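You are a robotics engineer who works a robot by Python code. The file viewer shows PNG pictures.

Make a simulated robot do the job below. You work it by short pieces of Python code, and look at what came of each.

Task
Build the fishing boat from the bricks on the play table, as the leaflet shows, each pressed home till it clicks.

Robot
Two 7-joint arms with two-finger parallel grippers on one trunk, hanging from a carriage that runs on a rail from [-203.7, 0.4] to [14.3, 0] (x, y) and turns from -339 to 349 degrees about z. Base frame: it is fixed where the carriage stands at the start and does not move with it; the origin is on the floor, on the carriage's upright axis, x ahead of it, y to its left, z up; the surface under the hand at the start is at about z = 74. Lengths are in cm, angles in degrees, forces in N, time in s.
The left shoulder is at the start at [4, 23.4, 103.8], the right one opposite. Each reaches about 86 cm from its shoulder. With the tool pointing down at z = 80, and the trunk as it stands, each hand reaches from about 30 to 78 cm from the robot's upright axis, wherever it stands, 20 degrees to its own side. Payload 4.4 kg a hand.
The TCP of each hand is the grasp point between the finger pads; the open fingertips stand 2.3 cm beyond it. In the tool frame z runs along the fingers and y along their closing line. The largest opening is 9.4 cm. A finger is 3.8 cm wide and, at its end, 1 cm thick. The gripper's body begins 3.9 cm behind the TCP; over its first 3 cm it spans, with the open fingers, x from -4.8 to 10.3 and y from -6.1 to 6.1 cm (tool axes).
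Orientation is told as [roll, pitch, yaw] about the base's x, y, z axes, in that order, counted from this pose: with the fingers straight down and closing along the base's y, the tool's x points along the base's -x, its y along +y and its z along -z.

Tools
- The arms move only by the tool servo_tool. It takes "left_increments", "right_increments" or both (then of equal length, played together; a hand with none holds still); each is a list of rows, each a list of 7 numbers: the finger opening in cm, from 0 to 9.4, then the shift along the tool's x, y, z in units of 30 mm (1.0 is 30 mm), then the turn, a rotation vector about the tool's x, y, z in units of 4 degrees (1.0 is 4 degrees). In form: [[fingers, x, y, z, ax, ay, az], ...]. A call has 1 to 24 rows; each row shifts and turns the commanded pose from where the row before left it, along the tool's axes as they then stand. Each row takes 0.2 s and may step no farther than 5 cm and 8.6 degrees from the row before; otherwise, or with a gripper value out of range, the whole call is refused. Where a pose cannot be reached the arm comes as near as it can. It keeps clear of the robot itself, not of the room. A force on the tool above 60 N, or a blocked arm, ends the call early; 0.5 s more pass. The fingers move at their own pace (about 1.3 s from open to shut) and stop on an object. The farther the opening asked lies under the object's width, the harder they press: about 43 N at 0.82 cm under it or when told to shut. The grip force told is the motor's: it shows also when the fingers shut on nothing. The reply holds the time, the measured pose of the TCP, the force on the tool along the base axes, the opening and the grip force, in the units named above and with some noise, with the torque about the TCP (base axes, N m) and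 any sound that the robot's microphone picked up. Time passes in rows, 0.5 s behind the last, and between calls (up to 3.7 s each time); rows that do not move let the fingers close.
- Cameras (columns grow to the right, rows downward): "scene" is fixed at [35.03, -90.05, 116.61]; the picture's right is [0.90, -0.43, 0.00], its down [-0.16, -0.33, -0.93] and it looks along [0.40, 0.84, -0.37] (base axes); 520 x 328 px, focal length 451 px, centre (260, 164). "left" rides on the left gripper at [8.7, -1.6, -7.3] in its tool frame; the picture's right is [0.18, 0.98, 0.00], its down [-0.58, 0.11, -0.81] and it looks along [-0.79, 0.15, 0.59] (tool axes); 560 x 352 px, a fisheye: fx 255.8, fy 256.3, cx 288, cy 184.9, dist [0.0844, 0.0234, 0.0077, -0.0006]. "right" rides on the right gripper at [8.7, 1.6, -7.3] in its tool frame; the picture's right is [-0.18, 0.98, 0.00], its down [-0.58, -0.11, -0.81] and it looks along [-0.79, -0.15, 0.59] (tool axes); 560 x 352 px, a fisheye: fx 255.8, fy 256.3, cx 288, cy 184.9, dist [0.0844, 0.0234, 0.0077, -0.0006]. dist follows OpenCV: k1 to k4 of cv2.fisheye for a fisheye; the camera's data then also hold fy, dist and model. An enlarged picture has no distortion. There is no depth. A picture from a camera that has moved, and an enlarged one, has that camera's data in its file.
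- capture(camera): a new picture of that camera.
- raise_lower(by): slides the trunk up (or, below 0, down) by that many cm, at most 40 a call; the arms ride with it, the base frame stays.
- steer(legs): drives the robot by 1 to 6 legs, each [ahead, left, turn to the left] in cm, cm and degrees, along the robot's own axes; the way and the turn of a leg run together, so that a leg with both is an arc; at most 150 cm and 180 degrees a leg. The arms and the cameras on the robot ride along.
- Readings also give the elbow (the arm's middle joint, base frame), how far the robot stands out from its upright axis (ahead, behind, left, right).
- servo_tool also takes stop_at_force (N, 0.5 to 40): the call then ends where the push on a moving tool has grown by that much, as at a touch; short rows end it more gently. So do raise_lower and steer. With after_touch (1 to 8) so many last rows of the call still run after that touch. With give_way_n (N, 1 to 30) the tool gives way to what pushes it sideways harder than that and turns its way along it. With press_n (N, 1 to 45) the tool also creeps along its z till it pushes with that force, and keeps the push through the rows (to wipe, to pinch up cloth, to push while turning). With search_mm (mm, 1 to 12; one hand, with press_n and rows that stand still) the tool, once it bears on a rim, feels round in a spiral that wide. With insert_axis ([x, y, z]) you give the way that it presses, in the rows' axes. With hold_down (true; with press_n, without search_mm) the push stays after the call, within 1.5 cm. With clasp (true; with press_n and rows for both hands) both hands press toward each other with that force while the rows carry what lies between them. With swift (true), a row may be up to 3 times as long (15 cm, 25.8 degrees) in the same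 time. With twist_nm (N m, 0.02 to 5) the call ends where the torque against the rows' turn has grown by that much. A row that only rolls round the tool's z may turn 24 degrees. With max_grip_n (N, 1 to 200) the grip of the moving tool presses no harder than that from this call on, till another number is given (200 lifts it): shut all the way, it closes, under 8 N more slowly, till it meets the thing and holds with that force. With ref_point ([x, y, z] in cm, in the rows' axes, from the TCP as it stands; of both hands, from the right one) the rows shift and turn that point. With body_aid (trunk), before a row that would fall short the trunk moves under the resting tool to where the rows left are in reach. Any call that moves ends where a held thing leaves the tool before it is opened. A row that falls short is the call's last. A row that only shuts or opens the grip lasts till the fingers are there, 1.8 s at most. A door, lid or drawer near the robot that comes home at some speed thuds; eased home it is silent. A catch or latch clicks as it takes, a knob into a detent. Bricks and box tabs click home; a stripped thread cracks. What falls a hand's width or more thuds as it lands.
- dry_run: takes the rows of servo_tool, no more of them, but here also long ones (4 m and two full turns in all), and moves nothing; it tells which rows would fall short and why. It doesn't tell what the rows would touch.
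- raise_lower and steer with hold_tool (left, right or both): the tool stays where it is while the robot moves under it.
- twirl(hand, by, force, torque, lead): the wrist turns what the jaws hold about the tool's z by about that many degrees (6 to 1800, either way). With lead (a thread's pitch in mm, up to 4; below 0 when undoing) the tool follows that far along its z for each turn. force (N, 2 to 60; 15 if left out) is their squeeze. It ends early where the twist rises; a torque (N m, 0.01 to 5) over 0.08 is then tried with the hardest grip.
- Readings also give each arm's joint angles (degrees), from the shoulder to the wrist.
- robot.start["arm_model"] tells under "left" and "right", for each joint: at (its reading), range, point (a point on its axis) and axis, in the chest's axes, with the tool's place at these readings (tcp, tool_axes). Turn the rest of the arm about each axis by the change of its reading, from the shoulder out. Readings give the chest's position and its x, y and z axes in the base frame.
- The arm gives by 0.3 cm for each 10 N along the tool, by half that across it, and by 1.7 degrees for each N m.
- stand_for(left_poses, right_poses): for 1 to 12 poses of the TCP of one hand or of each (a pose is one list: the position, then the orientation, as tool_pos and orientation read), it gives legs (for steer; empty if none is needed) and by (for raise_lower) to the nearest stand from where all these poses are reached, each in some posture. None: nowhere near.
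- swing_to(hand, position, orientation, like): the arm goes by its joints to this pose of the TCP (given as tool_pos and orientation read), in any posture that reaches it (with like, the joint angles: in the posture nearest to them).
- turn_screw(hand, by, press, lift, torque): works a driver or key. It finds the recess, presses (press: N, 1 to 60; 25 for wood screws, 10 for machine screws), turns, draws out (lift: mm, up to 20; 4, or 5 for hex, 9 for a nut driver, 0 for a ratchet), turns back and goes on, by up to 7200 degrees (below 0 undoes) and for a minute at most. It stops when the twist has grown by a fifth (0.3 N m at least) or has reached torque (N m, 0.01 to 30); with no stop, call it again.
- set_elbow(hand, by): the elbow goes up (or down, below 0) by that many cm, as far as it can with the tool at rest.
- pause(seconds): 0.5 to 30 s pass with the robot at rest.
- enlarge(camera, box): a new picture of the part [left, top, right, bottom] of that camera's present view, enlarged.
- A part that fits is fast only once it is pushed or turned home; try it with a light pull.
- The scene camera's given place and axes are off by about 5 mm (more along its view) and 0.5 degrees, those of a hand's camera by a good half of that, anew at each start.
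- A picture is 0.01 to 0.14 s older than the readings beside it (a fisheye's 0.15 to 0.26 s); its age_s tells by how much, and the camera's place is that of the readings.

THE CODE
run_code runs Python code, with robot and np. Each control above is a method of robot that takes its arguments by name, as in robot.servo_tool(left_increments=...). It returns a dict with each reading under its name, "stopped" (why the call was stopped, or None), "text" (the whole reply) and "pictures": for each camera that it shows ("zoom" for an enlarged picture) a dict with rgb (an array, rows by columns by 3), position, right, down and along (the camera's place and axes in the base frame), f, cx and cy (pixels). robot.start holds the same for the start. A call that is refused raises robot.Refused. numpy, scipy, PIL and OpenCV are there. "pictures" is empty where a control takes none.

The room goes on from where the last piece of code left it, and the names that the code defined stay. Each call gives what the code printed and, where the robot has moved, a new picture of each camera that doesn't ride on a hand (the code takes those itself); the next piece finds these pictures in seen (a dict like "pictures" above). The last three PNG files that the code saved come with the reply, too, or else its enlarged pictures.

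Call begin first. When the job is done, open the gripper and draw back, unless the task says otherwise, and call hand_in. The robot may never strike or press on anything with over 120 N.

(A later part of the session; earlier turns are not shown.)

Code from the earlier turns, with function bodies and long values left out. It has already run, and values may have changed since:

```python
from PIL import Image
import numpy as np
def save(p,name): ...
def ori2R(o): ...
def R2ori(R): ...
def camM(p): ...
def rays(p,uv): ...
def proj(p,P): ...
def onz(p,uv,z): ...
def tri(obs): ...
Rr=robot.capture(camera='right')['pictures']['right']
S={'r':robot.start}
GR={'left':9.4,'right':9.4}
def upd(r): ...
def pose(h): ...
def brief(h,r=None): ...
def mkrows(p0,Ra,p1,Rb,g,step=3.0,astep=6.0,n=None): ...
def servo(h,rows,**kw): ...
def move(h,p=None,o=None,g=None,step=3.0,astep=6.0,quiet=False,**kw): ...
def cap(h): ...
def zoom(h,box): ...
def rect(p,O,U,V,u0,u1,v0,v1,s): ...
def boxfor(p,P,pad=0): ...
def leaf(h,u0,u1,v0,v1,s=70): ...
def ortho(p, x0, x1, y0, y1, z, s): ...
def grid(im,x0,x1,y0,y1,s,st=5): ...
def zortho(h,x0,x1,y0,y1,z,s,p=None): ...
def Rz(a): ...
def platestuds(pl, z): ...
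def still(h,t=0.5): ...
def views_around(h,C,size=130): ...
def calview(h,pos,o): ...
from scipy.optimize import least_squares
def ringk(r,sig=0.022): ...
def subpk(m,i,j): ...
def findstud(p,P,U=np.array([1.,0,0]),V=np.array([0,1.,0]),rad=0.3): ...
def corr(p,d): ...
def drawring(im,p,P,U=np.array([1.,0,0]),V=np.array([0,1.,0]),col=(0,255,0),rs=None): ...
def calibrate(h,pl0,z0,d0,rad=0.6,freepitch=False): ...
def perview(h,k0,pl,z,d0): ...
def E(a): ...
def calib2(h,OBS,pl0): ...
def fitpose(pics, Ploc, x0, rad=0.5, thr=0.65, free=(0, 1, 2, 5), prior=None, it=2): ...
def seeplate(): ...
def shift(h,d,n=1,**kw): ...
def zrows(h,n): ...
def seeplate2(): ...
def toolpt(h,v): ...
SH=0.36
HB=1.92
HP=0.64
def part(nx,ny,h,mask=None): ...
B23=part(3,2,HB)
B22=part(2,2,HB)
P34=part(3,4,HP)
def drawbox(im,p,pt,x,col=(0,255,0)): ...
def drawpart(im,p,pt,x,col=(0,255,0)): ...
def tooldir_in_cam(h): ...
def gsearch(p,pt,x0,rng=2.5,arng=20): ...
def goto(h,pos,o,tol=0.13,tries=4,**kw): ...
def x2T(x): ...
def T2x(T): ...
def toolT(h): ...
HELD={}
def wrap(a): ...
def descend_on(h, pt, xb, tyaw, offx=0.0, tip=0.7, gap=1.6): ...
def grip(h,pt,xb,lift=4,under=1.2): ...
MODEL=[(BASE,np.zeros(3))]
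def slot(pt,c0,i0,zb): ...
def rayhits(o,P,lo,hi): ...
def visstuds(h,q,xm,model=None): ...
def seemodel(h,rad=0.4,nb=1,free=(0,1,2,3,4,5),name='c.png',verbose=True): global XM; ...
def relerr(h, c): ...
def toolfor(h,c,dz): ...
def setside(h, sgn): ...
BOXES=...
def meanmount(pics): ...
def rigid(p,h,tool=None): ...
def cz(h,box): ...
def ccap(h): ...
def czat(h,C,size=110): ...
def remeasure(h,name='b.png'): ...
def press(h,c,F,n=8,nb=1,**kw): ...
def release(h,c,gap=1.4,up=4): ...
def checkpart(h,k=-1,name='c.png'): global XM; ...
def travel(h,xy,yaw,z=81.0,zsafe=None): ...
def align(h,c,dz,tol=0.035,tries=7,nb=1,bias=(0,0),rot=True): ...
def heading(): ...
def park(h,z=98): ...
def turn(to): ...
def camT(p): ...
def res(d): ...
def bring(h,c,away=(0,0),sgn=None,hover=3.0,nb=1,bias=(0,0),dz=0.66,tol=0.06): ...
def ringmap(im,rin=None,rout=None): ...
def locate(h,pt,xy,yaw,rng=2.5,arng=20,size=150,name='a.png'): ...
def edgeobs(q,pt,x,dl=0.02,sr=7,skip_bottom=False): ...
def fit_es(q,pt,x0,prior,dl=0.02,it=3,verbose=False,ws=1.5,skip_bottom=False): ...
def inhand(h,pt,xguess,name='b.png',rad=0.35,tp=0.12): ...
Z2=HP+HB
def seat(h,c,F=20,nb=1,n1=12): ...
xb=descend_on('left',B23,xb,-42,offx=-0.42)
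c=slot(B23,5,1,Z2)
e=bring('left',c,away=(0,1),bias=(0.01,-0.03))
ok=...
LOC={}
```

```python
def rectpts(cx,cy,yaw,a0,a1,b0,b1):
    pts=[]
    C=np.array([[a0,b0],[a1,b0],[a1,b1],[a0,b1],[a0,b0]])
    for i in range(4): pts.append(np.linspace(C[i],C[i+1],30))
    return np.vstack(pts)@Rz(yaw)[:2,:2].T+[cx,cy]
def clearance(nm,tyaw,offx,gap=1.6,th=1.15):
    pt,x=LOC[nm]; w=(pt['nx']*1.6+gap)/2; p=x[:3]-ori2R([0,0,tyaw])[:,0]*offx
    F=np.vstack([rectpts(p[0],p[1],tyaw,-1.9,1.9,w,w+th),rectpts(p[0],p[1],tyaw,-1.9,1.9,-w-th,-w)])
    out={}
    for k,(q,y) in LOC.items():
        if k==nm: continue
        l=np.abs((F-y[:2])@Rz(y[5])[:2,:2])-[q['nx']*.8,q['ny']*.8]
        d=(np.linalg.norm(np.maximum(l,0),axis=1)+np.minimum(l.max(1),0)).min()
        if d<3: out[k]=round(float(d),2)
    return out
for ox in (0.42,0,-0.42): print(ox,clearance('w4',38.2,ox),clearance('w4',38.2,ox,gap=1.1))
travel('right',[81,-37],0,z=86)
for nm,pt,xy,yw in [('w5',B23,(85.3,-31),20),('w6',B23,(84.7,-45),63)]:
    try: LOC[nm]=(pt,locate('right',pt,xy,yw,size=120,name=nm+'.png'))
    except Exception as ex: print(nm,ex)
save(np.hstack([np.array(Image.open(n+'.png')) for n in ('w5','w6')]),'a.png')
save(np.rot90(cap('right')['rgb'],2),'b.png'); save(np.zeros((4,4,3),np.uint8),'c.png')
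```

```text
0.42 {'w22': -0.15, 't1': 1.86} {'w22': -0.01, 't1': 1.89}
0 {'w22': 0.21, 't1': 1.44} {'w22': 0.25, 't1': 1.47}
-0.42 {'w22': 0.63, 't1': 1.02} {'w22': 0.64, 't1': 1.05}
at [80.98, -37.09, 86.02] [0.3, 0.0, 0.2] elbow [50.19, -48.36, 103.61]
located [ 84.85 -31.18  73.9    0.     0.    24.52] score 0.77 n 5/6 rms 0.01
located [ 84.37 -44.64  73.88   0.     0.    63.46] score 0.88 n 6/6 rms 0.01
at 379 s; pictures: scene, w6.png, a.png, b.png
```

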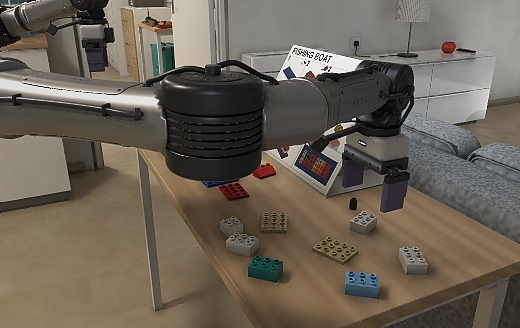

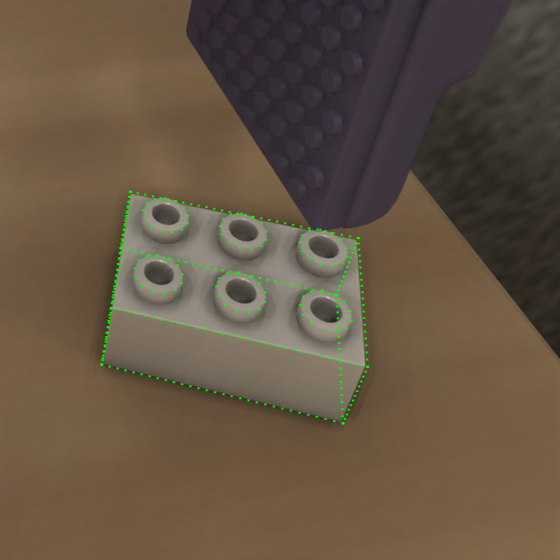

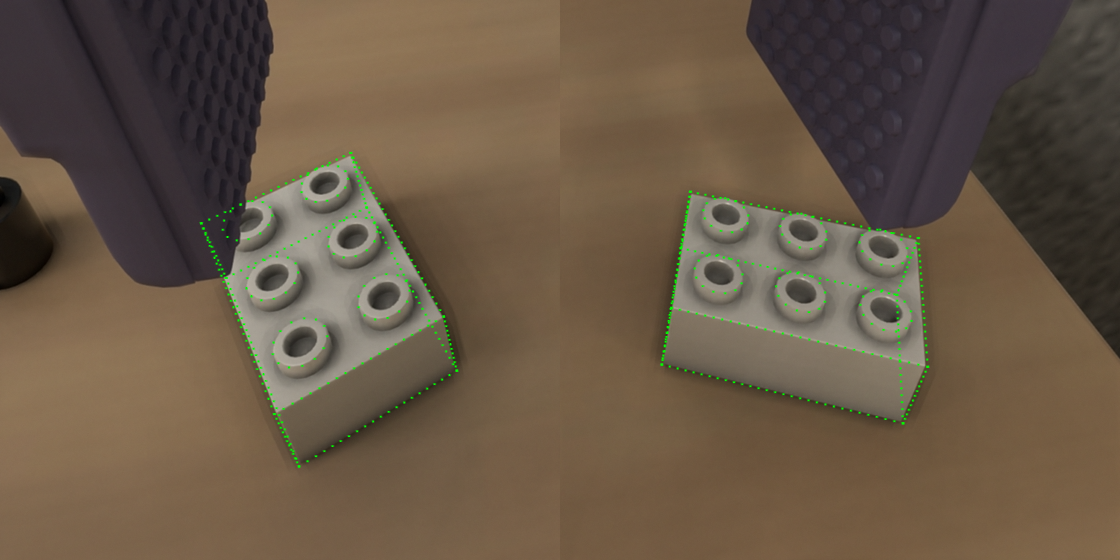

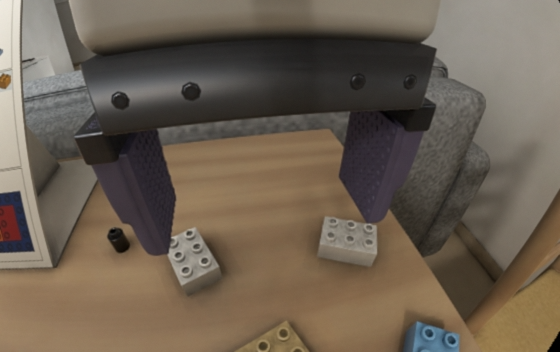

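```python
pB=ccap('right')
def vline(obs):
    A=[];b=[]
    for p,uv in obs:
        d=rays(p,uv)[0]; n=np.array([-d[1],d[0]]); n/=np.linalg.norm(n); A.append(n); b.append(n@p['position'][:2])
    return np.linalg.lstsq(np.array(A),np.array(b),rcond=None)[0]
xy=vline([(Rr,(80,125)),(Rr,(35,230)),(pB,(559-480,351-318)),(pB,(559-550,351-245))]); print(xy)
d=rays(Rr,(33,237))[0]; print('top z',Rr['position'][2]+d[2]*np.linalg.norm(xy-Rr['position'][:2])/np.linalg.norm(d[:2]))
travel('right',[82,-43.5],-26.5,z=84)
save(np.rot90(cap('right')['rgb'],2),'b.png')
xb=locate('right',B23,[84.4,-44.6],63.5)
```

```text
[ 76.69 -66.5 ]
top z 93.03371118185781
at [81.93, -43.44, 84.1] [-0.2, 0.0, -26.5] elbow [49.89, -48.34, 102.92]
located [ 84.31 -44.78  74.02   0.     0.    63.42] score 0.92 n 6/6 rms 0.01
at 382 s; pictures: scene, b.png, a.png
```

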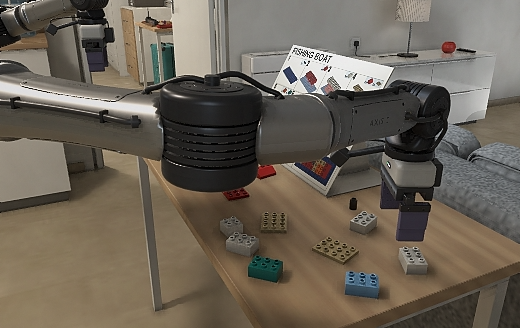

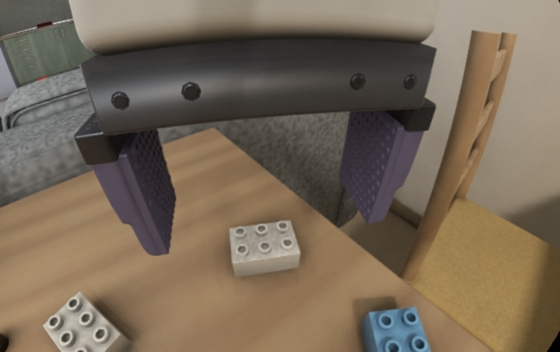

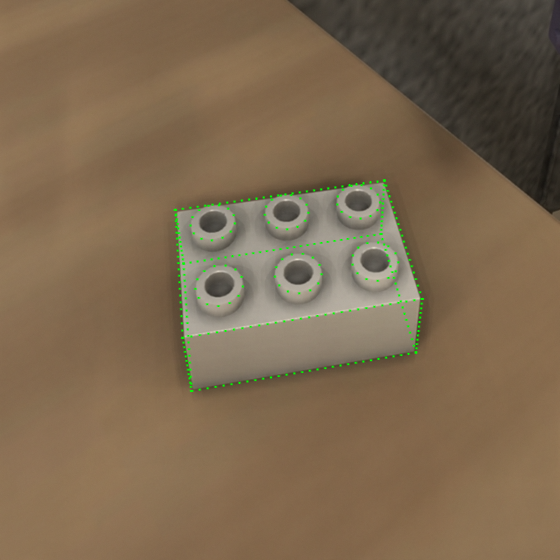

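```python
xb=descend_on('right',B23,xb,-26.5,offx=0.42)
x=grip('right',B23,xb); LOC.pop('w6')
c=slot(B23,3,1,Z2)
e=bring('right',c,away=(0,1),bias=(0.0,0.04))
```

```text
located [ 84.37 -44.89  74.13   0.     0.    63.24] score 0.80 n 6/6 rms 0.06
located [ 84.38 -44.76  73.97   0.     0.    63.28] score 0.63 n 6/6 rms 0.06
  err in tool [ 0.07 -0.06 -0.15] yaw -0.1
located [ 84.3  -44.93  74.09   0.     0.    63.44] score 0.66 n 6/6 rms 0.07
  err in tool [-0.02  0.05  0.06] yaw -0.1
right t 389.2 pos [84.63, -45.15, 77.1] ori [0.3, -0.2, -26.7] F [0.0, -1.2, -0.1] T [0.02, -0.02, 0.01] w 4.64 gf 42.9 stop None
    ["right joints allow a turn about the tool's z of: [140.0, -200.0]"]
right t 390.8 pos [84.55, -44.95, 81.01] ori [0.3, -0.2, -26.7] F [0.7, 0.3, -0.1] T [0.06, -0.02, -0.03] w 4.64 gf 43.3 stop None
in hand: pos in tool [0.37 0.04 2.99] world [ 84.25 -44.74  78.02  -0.03  -0.02  63.68] n 6 rms 0.11
hover [67.67 11.64 82.54] [ 0.33 -0.34 93.2 ]
at [67.65, 11.58, 82.63] [-0.2, 0.0, 93.0] elbow [60.86, -20.06, 101.64]
in hand: pos in tool [0.33 0.03 3.02] world [67.65 11.25 79.61 -0.15 -0.46  3.27] n 6 rms 0.06
  rel [ 0.11  0.2   3.11 -0.12 -0.67 -0.4 ]
  rel [-0.04  0.25  2.99 -0.31  0.03  0.17]
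  rel [-0.04  0.25  2.99 -0.31  0.03  0.18]
  rel [-0.    0.22  0.78 -0.27  0.26  0.31]
  rel [-0.    0.22  0.78 -0.26  0.27  0.31]
  rel [ 0.02  0.07  0.66 -0.2   0.26  0.32]
at 401 s; pictures: scene, a.png, b.png, c.png
```

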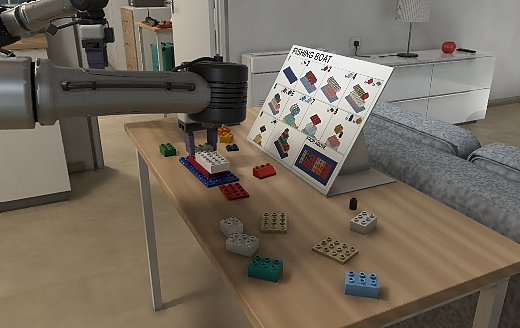

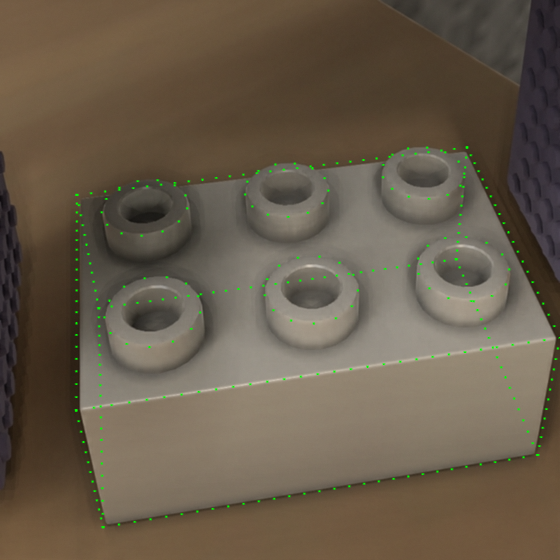

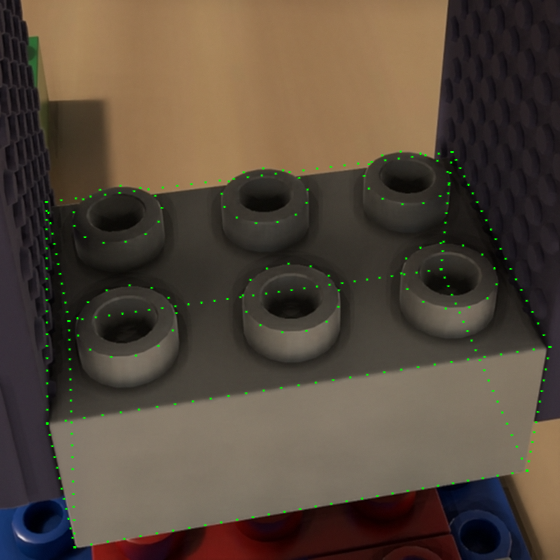

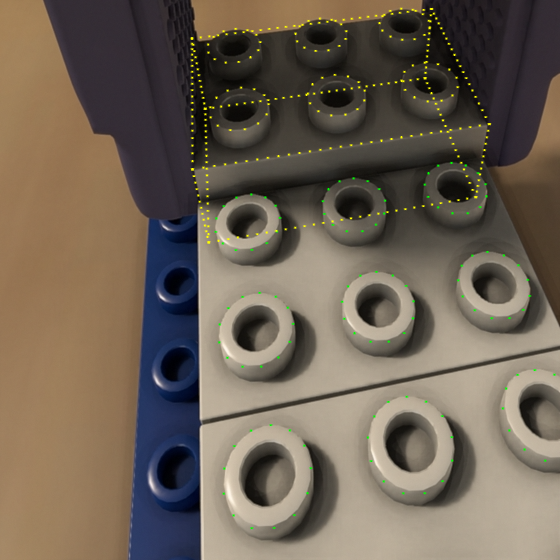

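```python
ok=seat('right',c,F=20); print(ok)
if ok:
    release('right',c); checkpart('right',name='d.png')
    travel('right',[80,-31],114.5,z=84); move('right',[84.5,-31.2,81.5],[0,0,114.5],quiet=True); still('right')
    xb=locate('right',B23,[84.85,-31.2],24.5)
    xb=descend_on('right',B23,xb,114.5,offx=0.35)
    x=grip('right',B23,xb); LOC.pop('w5')
    t,R=pose('right'); move('right',t+[-6,0,3],R,quiet=True)
    c=slot(B23,1,1,Z2)
    e=bring('right',c,away=(0,1),bias=(0.0,0.04))
```

```text
right t 403.9 pos [67.77, 11.54, 79.97] ori [0.5, 0.3, 93.5] F [-0.8, -1.6, 4.3] T [-0.06, 0.08, -0.05] w 4.64 gf 42.9 stop None
    ["right joints allow a turn about the tool's z of: [180.0, -160.0]"]
in hand: pos in tool [0.33 0.03 3.02] world [67.73 11.2  76.95 -0.39  0.27  3.74] n 6 rms 0.06
model [67.94  7.94 74.1  -0.2  -0.06  3.41] n 8 rms 0.05
  after 5 N rel [-0.01  0.06  0.3  -0.19  0.32  0.33]
right t 406.1 pos [67.76, 11.5, 79.43] ori [0.5, 0.0, 93.5] F [-3.7, -2.4, 20.5] T [-0.06, 0.14, -0.06] w 4.64 gf 43.0 stop None
    ["right joints allow a turn about the tool's z of: [180.0, -160.0]", 'heard: click']
in hand: pos in tool [0.32 0.03 3.03] world [67.72 11.18 76.4   0.04  0.28  3.77] n 6 rms 0.07
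model [67.93  7.91 73.88 -0.15 -0.01  3.41] n 8 rms 0.05
  after 20 N rel [-0.01  0.07 -0.03  0.19  0.29  0.37]
True
eased [0.3, 0.6, 2.4]
right t 409.1 pos [67.74, 11.51, 79.48] ori [0.5, 0.0, 93.5] F [0.7, -0.4, 0.4] T [-0.02, 0.0, 0.0] w 6.24 gf 0.1 stop None
    ["right joints allow a turn about the tool's z of: [180.0, -160.0]"]
right t 410.7 pos [67.77, 11.7, 83.44] ori [0.5, 0.0, 93.5] F [-0.4, -0.6, 0.0] T [0.0, -0.01, 0.01] w 6.24 gf 0.0 stop None
model [67.95  8.07 73.99 -0.01  0.17  3.66] 20 0.05  part off by [ 0.01  0.01 -0.01 -0.   -0.    0.13] 6 0.03
at [79.84, -30.8, 83.91] [0.2, 0.0, 114.5] elbow [51.6, -46.82, 102.33]
located [ 84.89 -31.38  73.89   0.     0.    24.58] score 0.76 n 6/6 rms 0.43
Traceback (most recent call last):
  File "code57", line 6, in <module>
    xb=locate('right',B23,[84.85,-31.2],24.5)
  File "code45", line 21, in locate
    if n<min(3,len(pt['st'])) or e>0.15: raise RuntimeError('poor fit')
                                         ^^^^^^^^^^^^^^^^^^^^^^^^^^^^^^
RuntimeError: poor fit
at 417 s; pictures: scene, c.png, d.png, a.png
```

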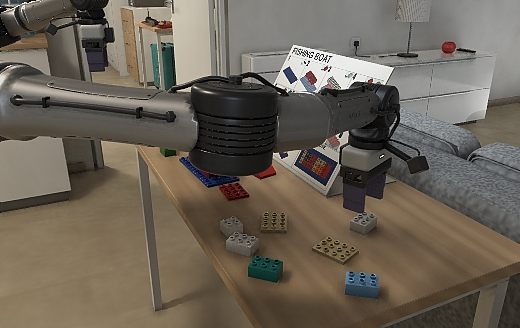

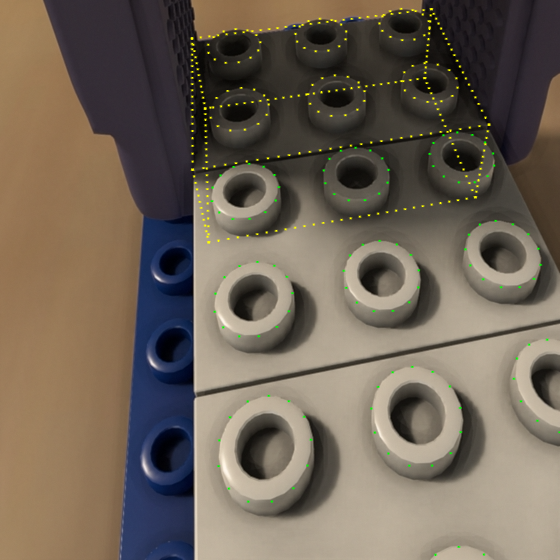

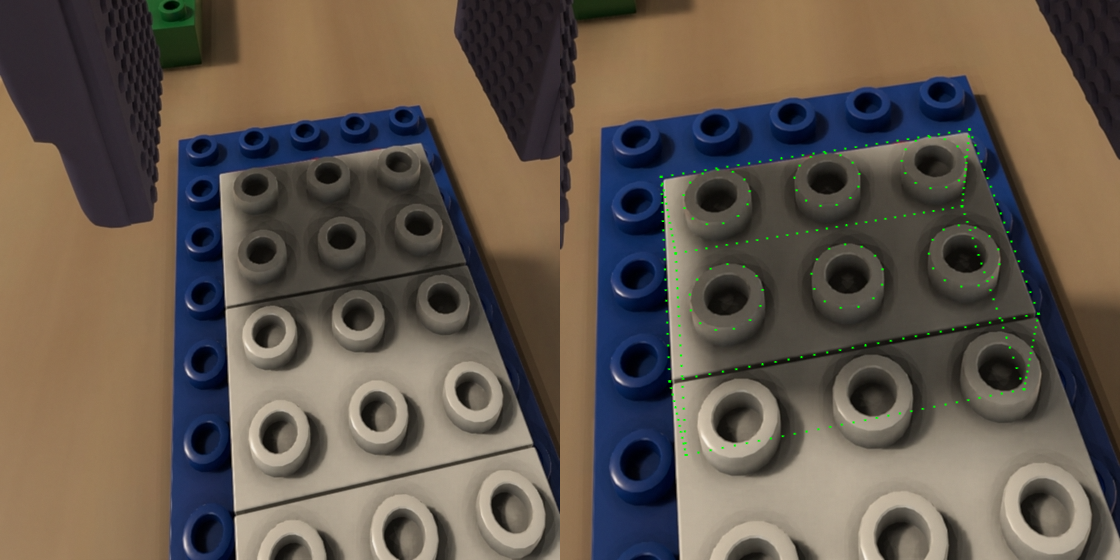

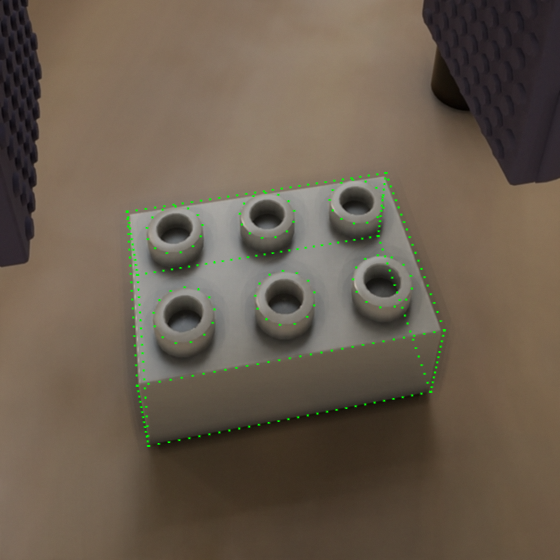

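```python
def fitpose(pics,Ploc,x0,rad=0.5,thr=0.65,free=(0,1,2,5),prior=None,it=2):
    x=np.array(x0,float); free=list(free)
    for n in range(it):
        R=E(x[3:]); P=Ploc@R.T+x[:3]; obs=[]
        for q in pics:
            ids=[];uv=[]
            for i in range(len(P)):
                f=findstud(q,P[i],R[:,0],R[:,1],rad if n==0 else 0.13)
                if f and f[1]>thr: ids.append(i); uv.append(f[0])
            if ids: obs.append((q,np.array(ids),np.array(uv)))
        if not obs: return None,0,9
        keep=np.ones(sum(len(o[1]) for o in obs),bool)
        def res(v,pri=True):
            y=x.copy(); y[free]=v; P=Ploc@E(y[3:]).T+y[:3]
            o=np.vstack([(proj(q,P[ids])-uv)/q['f']*np.linalg.norm(P[ids]-q['position'],axis=1)[:,None] for q,ids,uv in obs])
            if not pri: return o
            o=[o[keep].ravel()]
            if prior is not None: o.append((y-np.array(x0))[free]/np.array(prior)[free]*0.005)
            return np.concatenate(o)
        s=least_squares(res,x[free],loss='soft_l1',f_scale=0.01); x[free]=s.x
        d=np.linalg.norm(res(s.x,False),axis=1); k=d<max(0.03,3*np.median(d))
        if not k.all() and k.sum()>=3:
            keep=k; s=least_squares(res,x[free],loss='soft_l1',f_scale=0.01); x[free]=s.x
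    e=res(s.x,False)[keep]
    return x,len(e),float(np.sqrt(np.mean(e**2))*10)
xb=locate('right',B23,[84.85,-31.2],24.5)
xb=descend_on('right',B23,xb,114.5,offx=0.35)
x=grip('right',B23,xb); LOC.pop('w5')
t,R=pose('right'); move('right',t+[-6,0,3],R,quiet=True)
c=slot(B23,1,1,Z2)
e=bring('right',c,away=(0,1),bias=(0.0,0.04))
```

```text
located [ 84.88 -31.38  73.9    0.     0.    24.37] score 0.76 n 6/6 rms 0.02
located [ 84.82 -31.35  73.94   0.     0.    24.39] score 0.69 n 6/6 rms 0.02
located [ 84.69 -31.36  74.01   0.     0.    24.39] score 0.63 n 6/6 rms 0.03
  err in tool [-0.08  0.03  0.08] yaw -0.0
right t 422.3 pos [84.62, -31.08, 77.04] ori [0.1, 0.2, 114.4] F [-0.6, -0.6, -1.2] T [0.02, -0.04, 0.0] w 4.65 gf 43.6 stop None
    ["right joints allow a turn about the tool's z of: [260.0, -80.0]"]
right t 423.8 pos [84.84, -31.04, 81.04] ori [0.1, 0.2, 114.4] F [0.1, -0.1, 0.6] T [0.02, 0.04, 0.0] w 4.65 gf 43.4 stop None
in hand: pos in tool [0.27 0.03 3.04] world [ 84.92 -31.31  78.     0.09  -0.02  24.53] n 6 rms 0.03
hover [67.58 14.96 82.59] [ 0.29  0.31 93.52]
at [67.47, 15.18, 82.53] [0.1, 0.0, 93.4] elbow [60.8, -16.79, 100.04]
in hand: pos in tool [0.26 0.03 3.05] world [67.45 14.92 79.48  0.32  0.01  3.54] n 6 rms 0.08
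  rel [-0.05  0.55  2.97  0.33 -0.17 -0.15]
  rel [ 0.02  0.29  2.98  0.34 -0.18 -0.1 ]
  rel [ 0.02  0.29  2.98  0.34 -0.19 -0.1 ]
  rel [-0.05  0.19  0.7   0.41 -0.08 -0.01]
  rel [-0.05  0.19  0.7   0.41 -0.08 -0.01]
  rel [-0.02  0.05  0.57  0.4  -0.03  0.01]
at 435 s; pictures: scene, a.png, b.png, c.png
```

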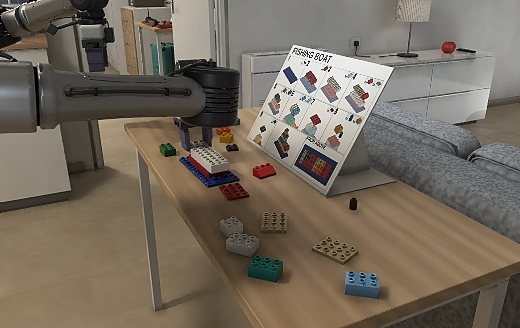

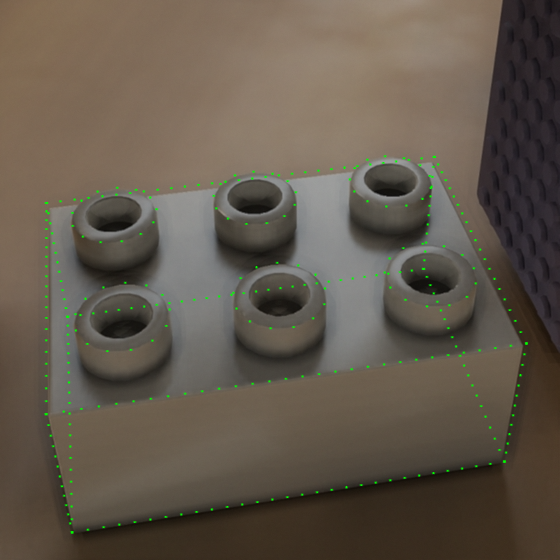

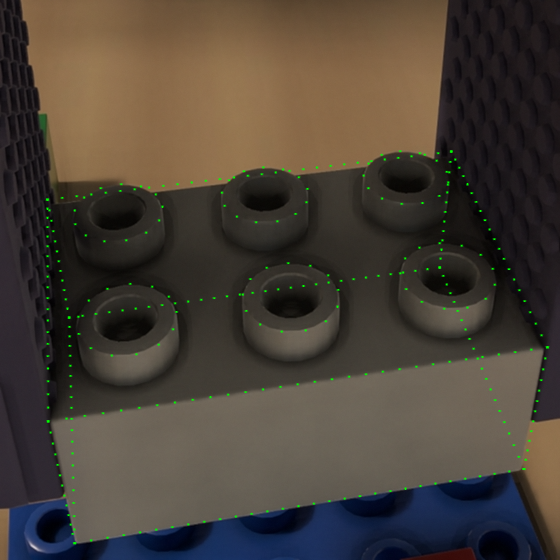

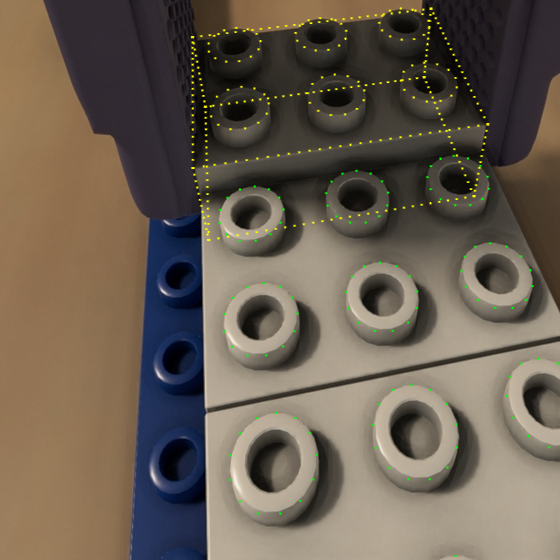

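```python
ok=seat('right',c,F=15); print(ok)
if ok:
    release('right',c); checkpart('right',name='d.png')
    travel('right',[70.35,-22.85],61.4,z=81)
    LOC['tan1']=(P34,locate('right',P34,[70.35,-22.85],-28.6,size=160)); print(clearance('tan1',61.4,0))
```

```text
right t 437.1 pos [67.63, 14.54, 79.92] ori [0.1, 0.1, 93.4] F [-1.7, -0.4, 5.1] T [-0.09, 0.05, -0.02] w 4.65 gf 42.9 stop None
    ["right joints allow a turn about the tool's z of: [180.0, -160.0]"]
in hand: pos in tool [0.25 0.03 3.06] world [67.61 14.29 76.86  0.29  0.06  3.57] n 6 rms 0.08
model [68.    7.83 74.05 -0.05  0.04  3.53] n 8 rms 0.06
  after 5 N rel [0.   0.06 0.25 0.34 0.02 0.04]
right t 439.3 pos [67.52, 14.62, 79.62] ori [0.0, 0.2, 93.4] F [-3.9, -2.6, 15.7] T [-0.17, 0.11, -0.04] w 4.65 gf 42.5 stop None
    ["right joints allow a turn about the tool's z of: [180.0, -160.0]", 'heard: click']
in hand: pos in tool [0.24 0.04 3.07] world [67.5  14.37 76.55  0.33 -0.02  3.64] n 6 rms 0.09
model [67.89  7.9  74.06 -0.1   0.01  3.57] n 8 rms 0.07
  after 15 N rel [ 0.01  0.07 -0.06  0.43 -0.03  0.07]
True
eased [-0.3, 0.0, 3.1]
right t 442.0 pos [67.52, 14.67, 79.45] ori [0.0, 0.1, 92.9] F [-0.4, -0.1, -0.6] T [0.02, -0.02, -0.04] w 6.23 gf 0.0 stop None
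    ["right joints allow a turn about the tool's z of: [180.0, -160.0]"]
right t 443.6 pos [67.54, 14.64, 83.62] ori [0.0, 0.1, 92.9] F [0.0, -0.2, 0.1] T [-0.03, 0.0, -0.03] w 6.23 gf 0.1 stop None
model [68.    7.89 74.1  -0.15 -0.15  3.13] 10 0.04  part off by [ 0.   -0.   -0.01  0.   -0.    0.02] 6 0.05
at [70.37, -22.93, 80.98] [0.0, -0.3, 61.4] elbow [49.88, -48.36, 100.43]
located [ 70.39 -23.13  74.04   0.     0.   -28.75] score 0.89 n 12/12 rms 0.03
{'w22': 1.97}
at 449 s; pictures: scene, c.png, d.png, a.png
```

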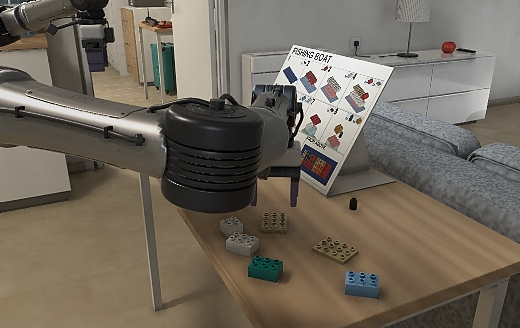

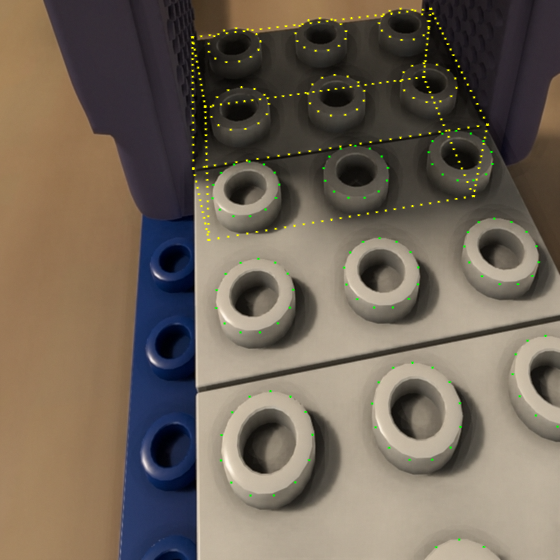

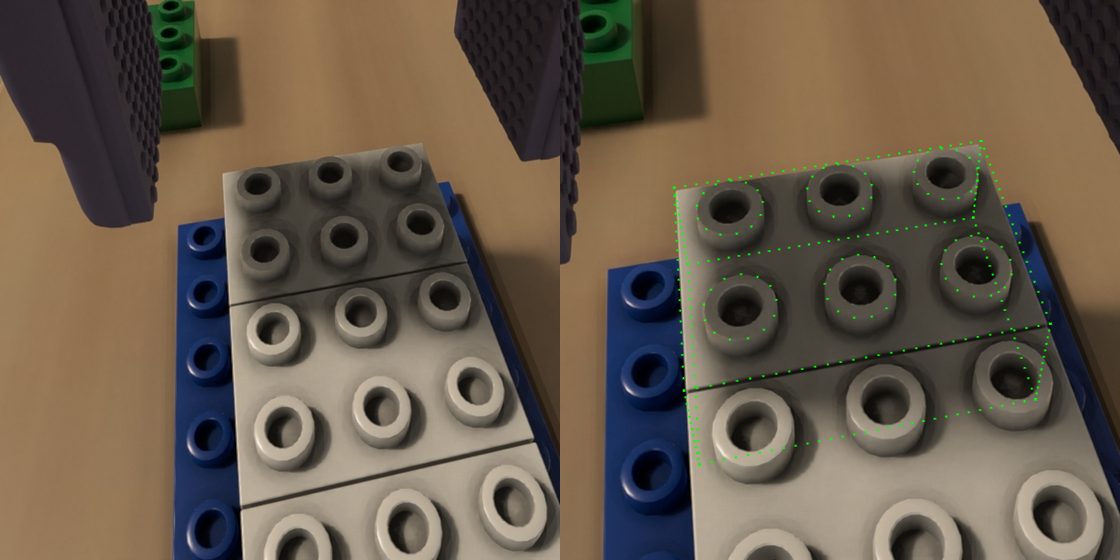

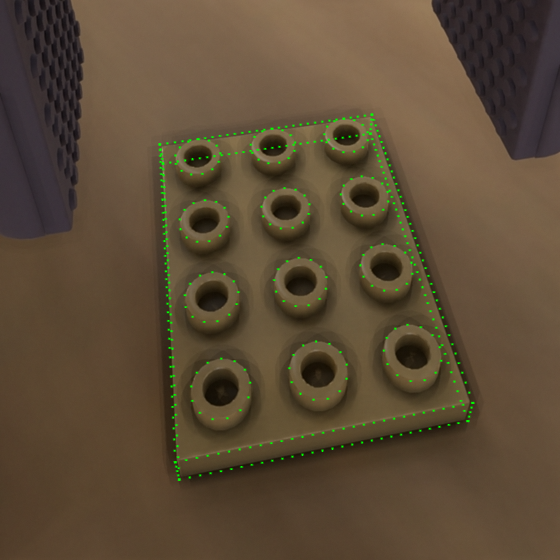

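```python
def lowgrip(h,pt,xb,tip=0.12,offx=0):
    for i in range(6):
        xb=locate(h,pt,xb[:2],xb[5],rng=0.5,arng=3,size=160 if pt['ny']>2 else 120)
        t,R=pose(h); v=R.T@(xb[:3]-t); print('  part in tool',v,S['r'][h+'_ft_force'])
        d=v-[offx,0,2.3+tip]
        if abs(d[2])<0.055 and abs(d[1])<0.15 and abs(d[0])<0.15: break
        if np.linalg.norm(d)<0.1: d*=0.1/np.linalg.norm(d)
        r=shift(h,R@d,stop_at_force=5); still(h)
        if r['stopped']: brief(h)
    return xb
xb=descend_on('right',P34,LOC['tan1'][1],61.4,offx=0,tip=0.45)
xb=lowgrip('right',P34,xb)
x=grip('right',P34,xb); LOC.pop('tan1')
```

```text
located [ 70.34 -23.05  74.06   0.     0.   -28.72] score 0.81 n 12/12 rms 0.03
located [ 70.26 -22.88  73.96   0.     0.   -28.73] score 0.77 n 12/12 rms 0.04
  err in tool [ 0.04 -0.05  0.05] yaw -0.1
located [ 70.26 -22.88  73.96   0.     0.   -28.73] score 0.76 n 12/12 rms 0.05
  part in tool [ 0.03 -0.05  2.74] [-0.1, -0.1, -0.1]
located [ 70.24 -23.04  74.08   0.     0.   -28.71] score 0.77 n 12/12 rms 0.05
  part in tool [-0.08 -0.02  2.32] [0.1, -1.0, 0.2]
located [ 70.33 -23.03  73.91   0.     0.   -28.7 ] score 0.75 n 12/12 rms 0.05
  part in tool [ 0.03 -0.04  2.42] [0.5, 0.1, -0.5]
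right t 457.3 pos [70.46, -22.87, 76.49] ori [0.1, 0.1, 61.4] F [0.2, -0.4, 0.1] T [0.02, -0.03, 0.04] w 4.65 gf 42.6 stop None
    ["right joints allow a turn about the tool's z of: [180.0, -160.0]"]
right t 458.8 pos [70.39, -23.08, 80.26] ori [0.2, 0.2, 61.4] F [0.5, -0.1, -0.8] T [0.02, 0.0, 0.02] w 4.65 gf 42.8 stop None
in hand: pos in tool [0.01 0.04 2.5 ] world [ 70.34 -23.08  77.76   0.16   0.22 -28.14] n 12 rms 0.04
at 459 s; pictures: scene, a.png, b.png
```

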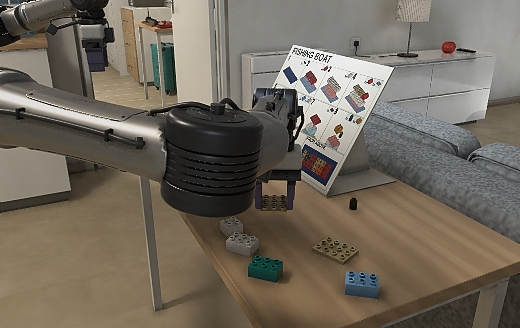

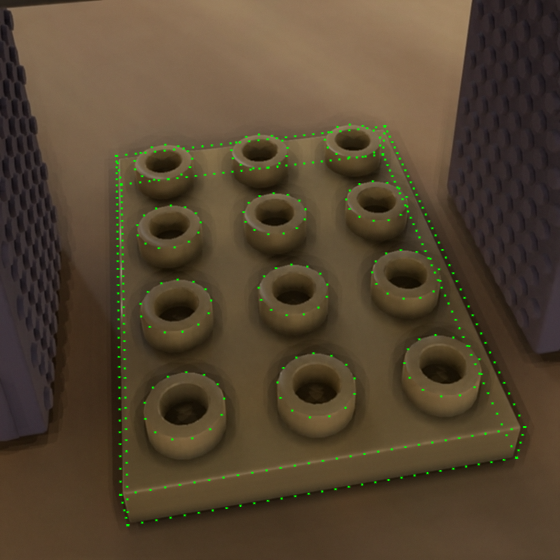

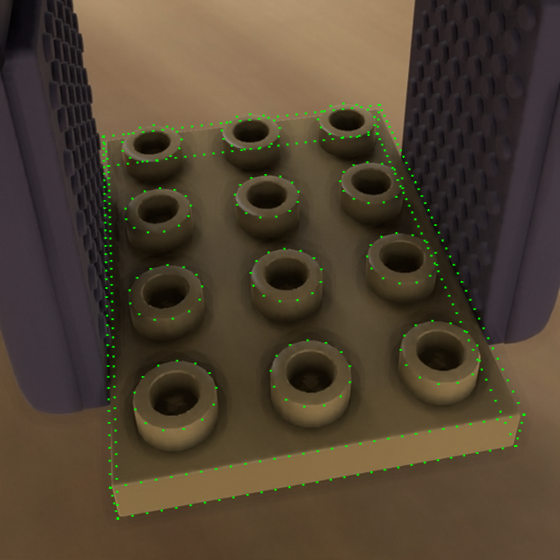

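```python
Z3=HP+2*HB
c=slot(P34,1,1,Z3)
e=bring('right',c,hover=2.0,bias=(0.0,0.03))
if np.hypot(e[0],e[1]-0.03)<0.08:
    ok=seat('right',c,F=25); print(ok)
```

```text
hover [67.75 12.73 83.07] [-0.17  0.51 92.68]
at [67.95, 12.61, 82.92] [0.1, 0.4, 92.9] elbow [60.54, -19.01, 99.01]
in hand: pos in tool [0.01 0.04 2.52] world [67.91 12.58 80.4  -0.02  0.21  3.41] n 12 rms 0.07
  rel [ 0.25 -0.07  1.93  0.06  0.27  0.09]
  rel [ 0.02 -0.09  2.05  0.07  0.27  0.11]
  rel [ 0.02 -0.09  2.05  0.07  0.27  0.11]
  rel [ 0.   -0.08  0.59  0.05  0.32  0.13]
  rel [-0.03  0.07  0.7   0.09  0.24  0.12]
right t 469.8 pos [67.65, 12.85, 81.43] ori [0.1, 0.3, 92.9] F [-1.3, -1.3, 5.1] T [-0.01, 0.04, 0.0] w 4.65 gf 43.5 stop None
    ["right joints allow a turn about the tool's z of: [190.0, -160.0]"]
in hand: pos in tool [0.01 0.04 2.51] world [67.61 12.83 78.92  0.09  0.26  3.4 ] n 12 rms 0.07
model [67.87  7.99 74.13  0.02 -0.05  3.16] n 6 rms 0.02
  after 5 N rel [0.   0.04 0.3  0.08 0.31 0.24]
right t 472.0 pos [67.68, 12.87, 81.38] ori [0.2, 0.3, 92.9] F [-3.9, -2.2, 23.0] T [-0.14, 0.15, -0.05] w 4.65 gf 42.7 stop None
    ["right joints allow a turn about the tool's z of: [190.0, -160.0]"]
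in hand: pos in tool [0.01 0.04 2.51] world [67.63 12.85 78.87  0.1   0.38  3.4 ] n 12 rms 0.07
model [67.89  8.01 74.13  0.   -0.02  3.14] n 6 rms 0.02
  after 25 N rel [0.01 0.05 0.25 0.1  0.4  0.26]
False
at 472 s; pictures: scene, b.png, c.png
```

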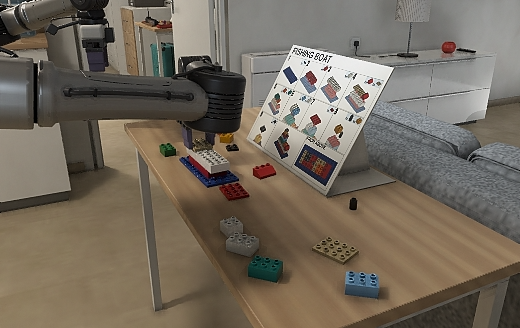

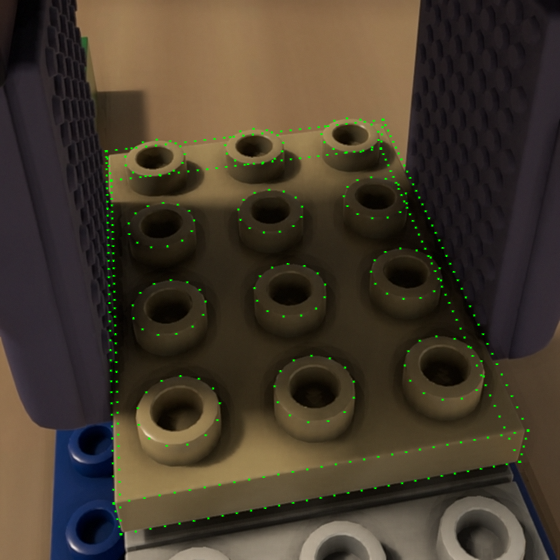

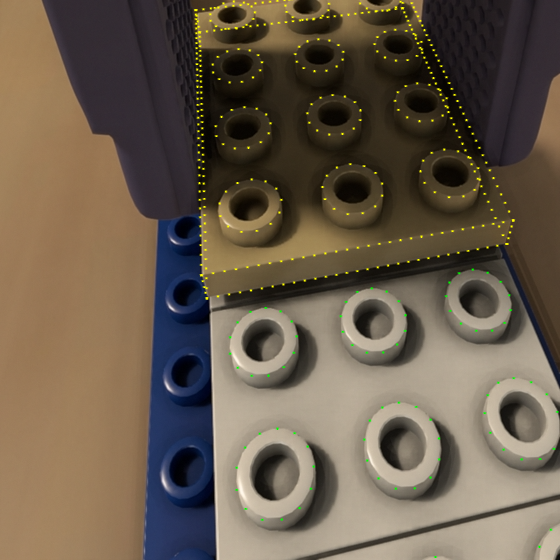

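```python
r,e=press('right',c,36,n=12)
```

```text
right t 474.6 pos [67.76, 12.79, 80.85] ori [0.1, 0.2, 92.9] F [-6.8, -5.8, 37.2] T [-0.22, 0.25, -0.04] w 4.65 gf 43.1 stop None
    ["right joints allow a turn about the tool's z of: [190.0, -160.0]", 'heard: click']
in hand: pos in tool [0.   0.04 2.51] world [67.71 12.77 78.34  0.17  0.29  3.41] n 12 rms 0.07
model [67.97  7.93 73.91  0.04  0.02  3.11] n 5 rms 0.01
  after 36 N rel [ 0.01  0.05 -0.06  0.14  0.28  0.29]
at 475 s; pictures: scene, b.png, c.png
```

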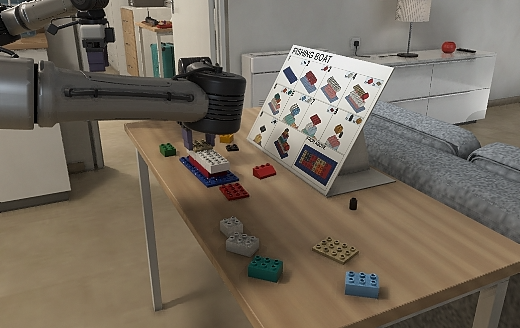

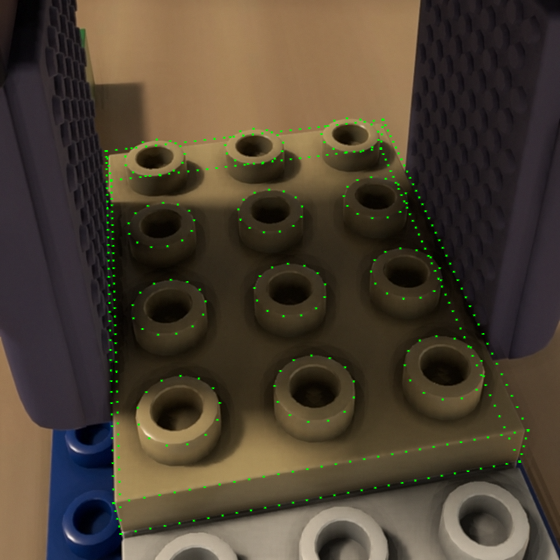

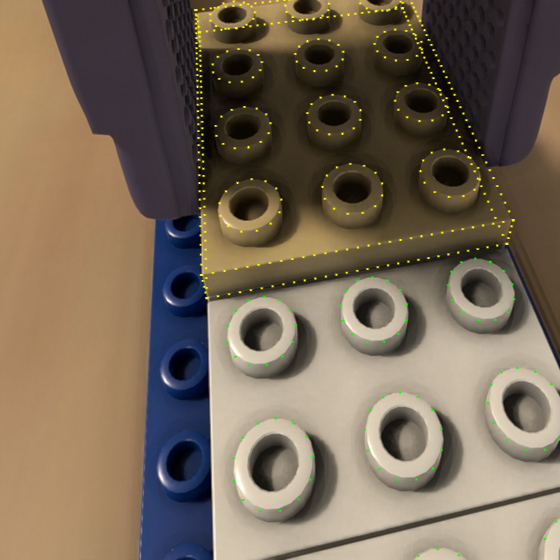

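```python
def release(h,c,gap=1.4,up=4):
    pt=HELD[h][0]
    r=servo(h,zrows(h,8),press_n=1.5); print('eased',r[h+'_ft_force'])
    GR[h]=pt['nx']*1.6+gap; r=servo(h,zrows(h,1)); r=servo(h,zrows(h,2)); brief(h)
    HELD[h]=None; MODEL.append((pt,c))
    t,R=pose(h); move(h,t+[0,0,up],R,step=1.5,quiet=True); still(h); brief(h)
release('right',c); checkpart('right',name='d.png')
travel('right',[75.3,-35.5],111,z=81)
xb=locate('right',P34,[75.3,-35.5],21,size=170)
xb=descend_on('right',P34,xb,111,offx=0,tip=0.45)
xb=lowgrip('right',P34,xb)
x=grip('right',P34,xb)
c=slot(P34,5,1,Z3)
e=bring('right',c,away=(0,-1),hover=2.0,bias=(0.0,0.0),dz=0.54)
```

```text
eased [-1.7, 0.1, 1.0]
right t 477.7 pos [67.53, 12.78, 80.91] ori [0.1, 0.2, 92.9] F [0.0, 0.3, 0.5] T [-0.01, -0.01, -0.02] w 6.16 gf 0.0 stop None
    ["right joints allow a turn about the tool's z of: [190.0, -160.0]"]
right t 479.3 pos [67.5, 12.74, 84.93] ori [0.1, 0.2, 92.9] F [-0.2, 0.5, -0.4] T [0.0, -0.02, -0.03] w 6.16 gf 0.0 stop None
model [67.72  7.91 74.09 -0.1   0.09  3.24] 5 0.01  part off by [-0.   -0.02  0.05 -0.   -0.    0.05] 12 0.06
at [75.16, -35.41, 81.03] [0.0, 0.1, 110.8] elbow [46.52, -50.83, 100.46]
located [ 75.35 -36.01  74.11   0.     0.    22.11] score 0.82 n 12/12 rms 0.03
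located [ 75.39 -36.01  73.89   0.     0.    22.06] score 0.74 n 12/12 rms 0.03
located [ 75.45 -36.13  73.95   0.     0.    22.21] score 0.75 n 12/12 rms 0.04
  err in tool [0.06 0.03 0.08] yaw 0.1
located [ 75.45 -36.14  73.95   0.     0.    22.21] score 0.75 n 12/12 rms 0.04
  part in tool [0.06 0.03 2.77] [-0.1, 0.8, 0.8]
located [ 75.39 -36.11  74.04   0.     0.    22.21] score 0.76 n 12/12 rms 0.03
  part in tool [0.01 0.06 2.38] [0.4, 0.6, 0.1]
right t 494.0 pos [75.43, -36.1, 76.42] ori [-0.4, -0.3, 112.1] F [-0.8, 0.6, -0.8] T [-0.01, 0.02, 0.01] w 4.64 gf 42.8 stop None
    ["right joints allow a turn about the tool's z of: [250.0, -90.0]"]
right t 495.5 pos [75.38, -36.11, 80.42] ori [-0.4, -0.3, 112.1] F [0.0, 0.3, -1.0] T [-0.01, -0.03, 0.01] w 4.64 gf 42.7 stop None
in hand: pos in tool [-0.02  0.04  2.41] world [ 75.34 -36.09  78.01   0.13   0.03  22.38] n 12 rms 0.03
hover [67.86  6.08 82.98] [-0.34 -0.08 92.96]
at [67.62, 5.82, 82.86] [0.0, 0.2, 93.1] elbow [60.72, -25.98, 98.32]
in hand: pos in tool [-0.02  0.05  2.41] world [67.57  5.83 80.45 -0.3   0.61  3.52] n 12 rms 0.05
  rel [-0.25 -0.48  1.99 -0.46  0.64  0.15]
  rel [ 0.06 -0.18  2.04  0.6   0.    0.15]
  rel [ 0.05 -0.19  1.93  0.09  0.22 -0.36]
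  rel [ 0.05 -0.19  1.93  0.09  0.22 -0.36]
BAD FIT [67.64  7.95 73.96  0.   -0.01  3.62] 3 0.00935997725300637
Traceback (most recent call last):
  File "code63", line 15, in <module>
    e=bring('right',c,away=(0,-1),hover=2.0,bias=(0.0,0.0),dz=0.54)
  File "code39", line 13, in bring
    if np.any(aw): align(h,c,dz,tol=0.2,tries=1,nb=nb,bias=aw,rot=False)
                   ~~~~~^^^^^^^^^^^^^^^^^^^^^^^^^^^^^^^^^^^^^^^^^^^^^^^^
  File "code34", line 4, in align
    seemodel(h,verbose=False,nb=nb); e=relerr(h,c); print('  rel',e)
    ~~~~~~~~^^^^^^^^^^^^^^^^^^^^^^^
  File "code25", line 50, in seemodel
    if not ok: raise RuntimeError('model fit')
               ^^^^^^^^^^^^^^^^^^^^^^^^^^^^^^^
RuntimeError: model fit
at 505 s; pictures: scene, a.png, b.png, c.png
```

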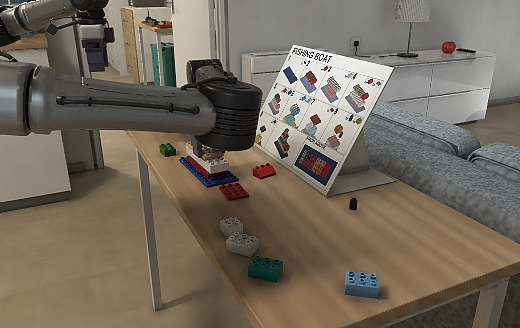

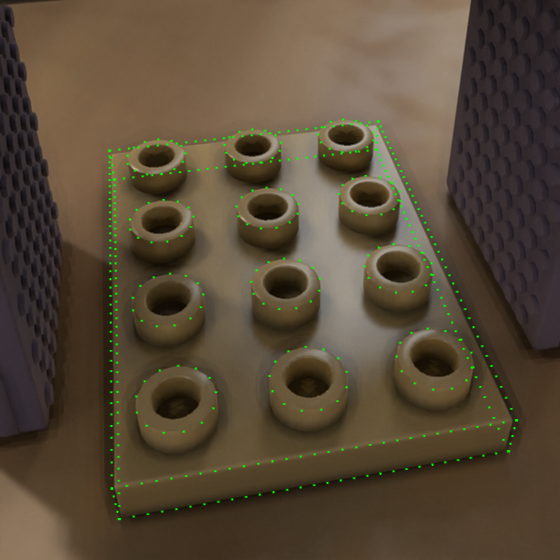

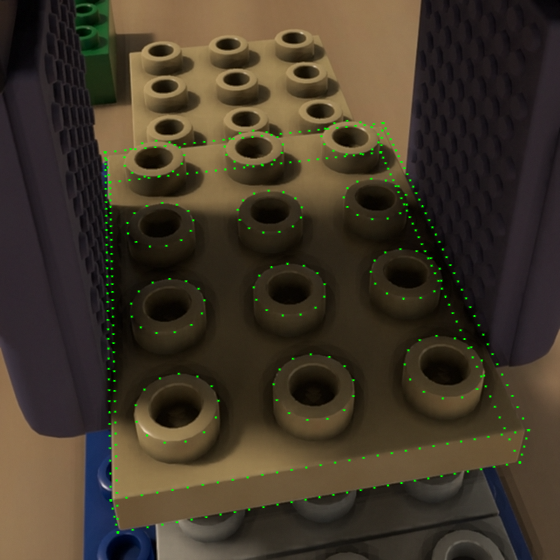

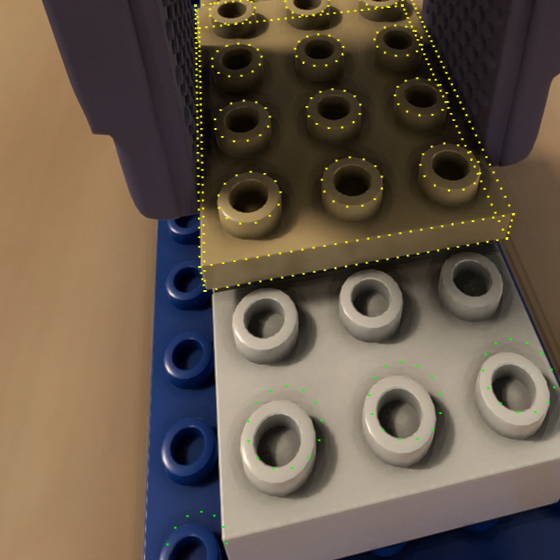

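```python
def visstuds(h,q,xm,model=None,elmin=24):
    model=model or MODEL
    TM=x2T(xm); Ti=np.linalg.inv(TM); o=(Ti@np.r_[q['position'],1])[:3]
    P=np.vstack([pt['st']+c for pt,c in model]); ok=np.ones(len(P),bool)
    m=0.42
    for dv in np.array([[0,0,0.02],[m,0,.02],[-m,0,.02],[0,m,.02],[0,-m,.02]]):
        Q=P+dv
        for pt,c in model:
            a=np.array([pt['nx']*.8,pt['ny']*.8,0]); 
            ok&=~rayhits(o,Q,c-a,c+a+[0,0,pt['h']])
        Tt=np.linalg.inv(toolT(h))@TM; Qt=Q@Tt[:3,:3].T+Tt[:3,3]; ot=Tt[:3,:3]@o+Tt[:3,3]
        w=S['r'][h+'_gripper_width']/2
        for lo,hi in (([-1.9,w,-4],[1.9,w+1.3,2.3]),([-1.9,-w-1.3,-4],[1.9,-w,2.3]),([-5,-7,-7],[2.2,7,-3.8])):
            ok&=~rayhits(ot,Qt,np.array(lo),np.array(hi))
        if HELD.get(h):
            pt,T=HELD[h]; Tb=np.linalg.inv(T)@Tt; a=np.array([pt['nx']*.8,pt['ny']*.8,0]); a2=a-[.33,.33,0]
            ob=Tb[:3,:3]@o+Tb[:3,3]; Qb=Q@Tb[:3,:3].T+Tb[:3,3]
            ok&=~rayhits(ob,Qb,-a,a+[0,0,pt['h']])&~rayhits(ob,Qb,-a2,a2+[0,0,pt['h']+SH])
    d=o-P; el=np.degrees(np.arcsin(d[:,2]/np.linalg.norm(d,axis=1)))
    return P[ok&(el>elmin)]
BOXES['right']=[[215,0,400,185],[245,110,365,230],[300,0,420,120]]
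BOXES['left']=[[205,0,390,185],[225,110,345,230],[170,0,290,120]]
seemodel('right',nb=2); print(relerr('right',c))
e=align('right',c,0.54,tol=0.06,nb=2,bias=(0,0.0),rot=False)
```

```text
model [67.67  7.94 73.98 -0.02  0.15  3.22] n 14 rms 0.05
[-0.03 -0.29  0.46  0.01 -0.04 -0.1 ]
  rel [-0.03 -0.29  0.47 -0.05 -0.05 -0.11]
  rel [ 0.02  0.03  0.59 -0.03 -0.04 -0.08]
at 506 s; pictures: scene, c.png
```

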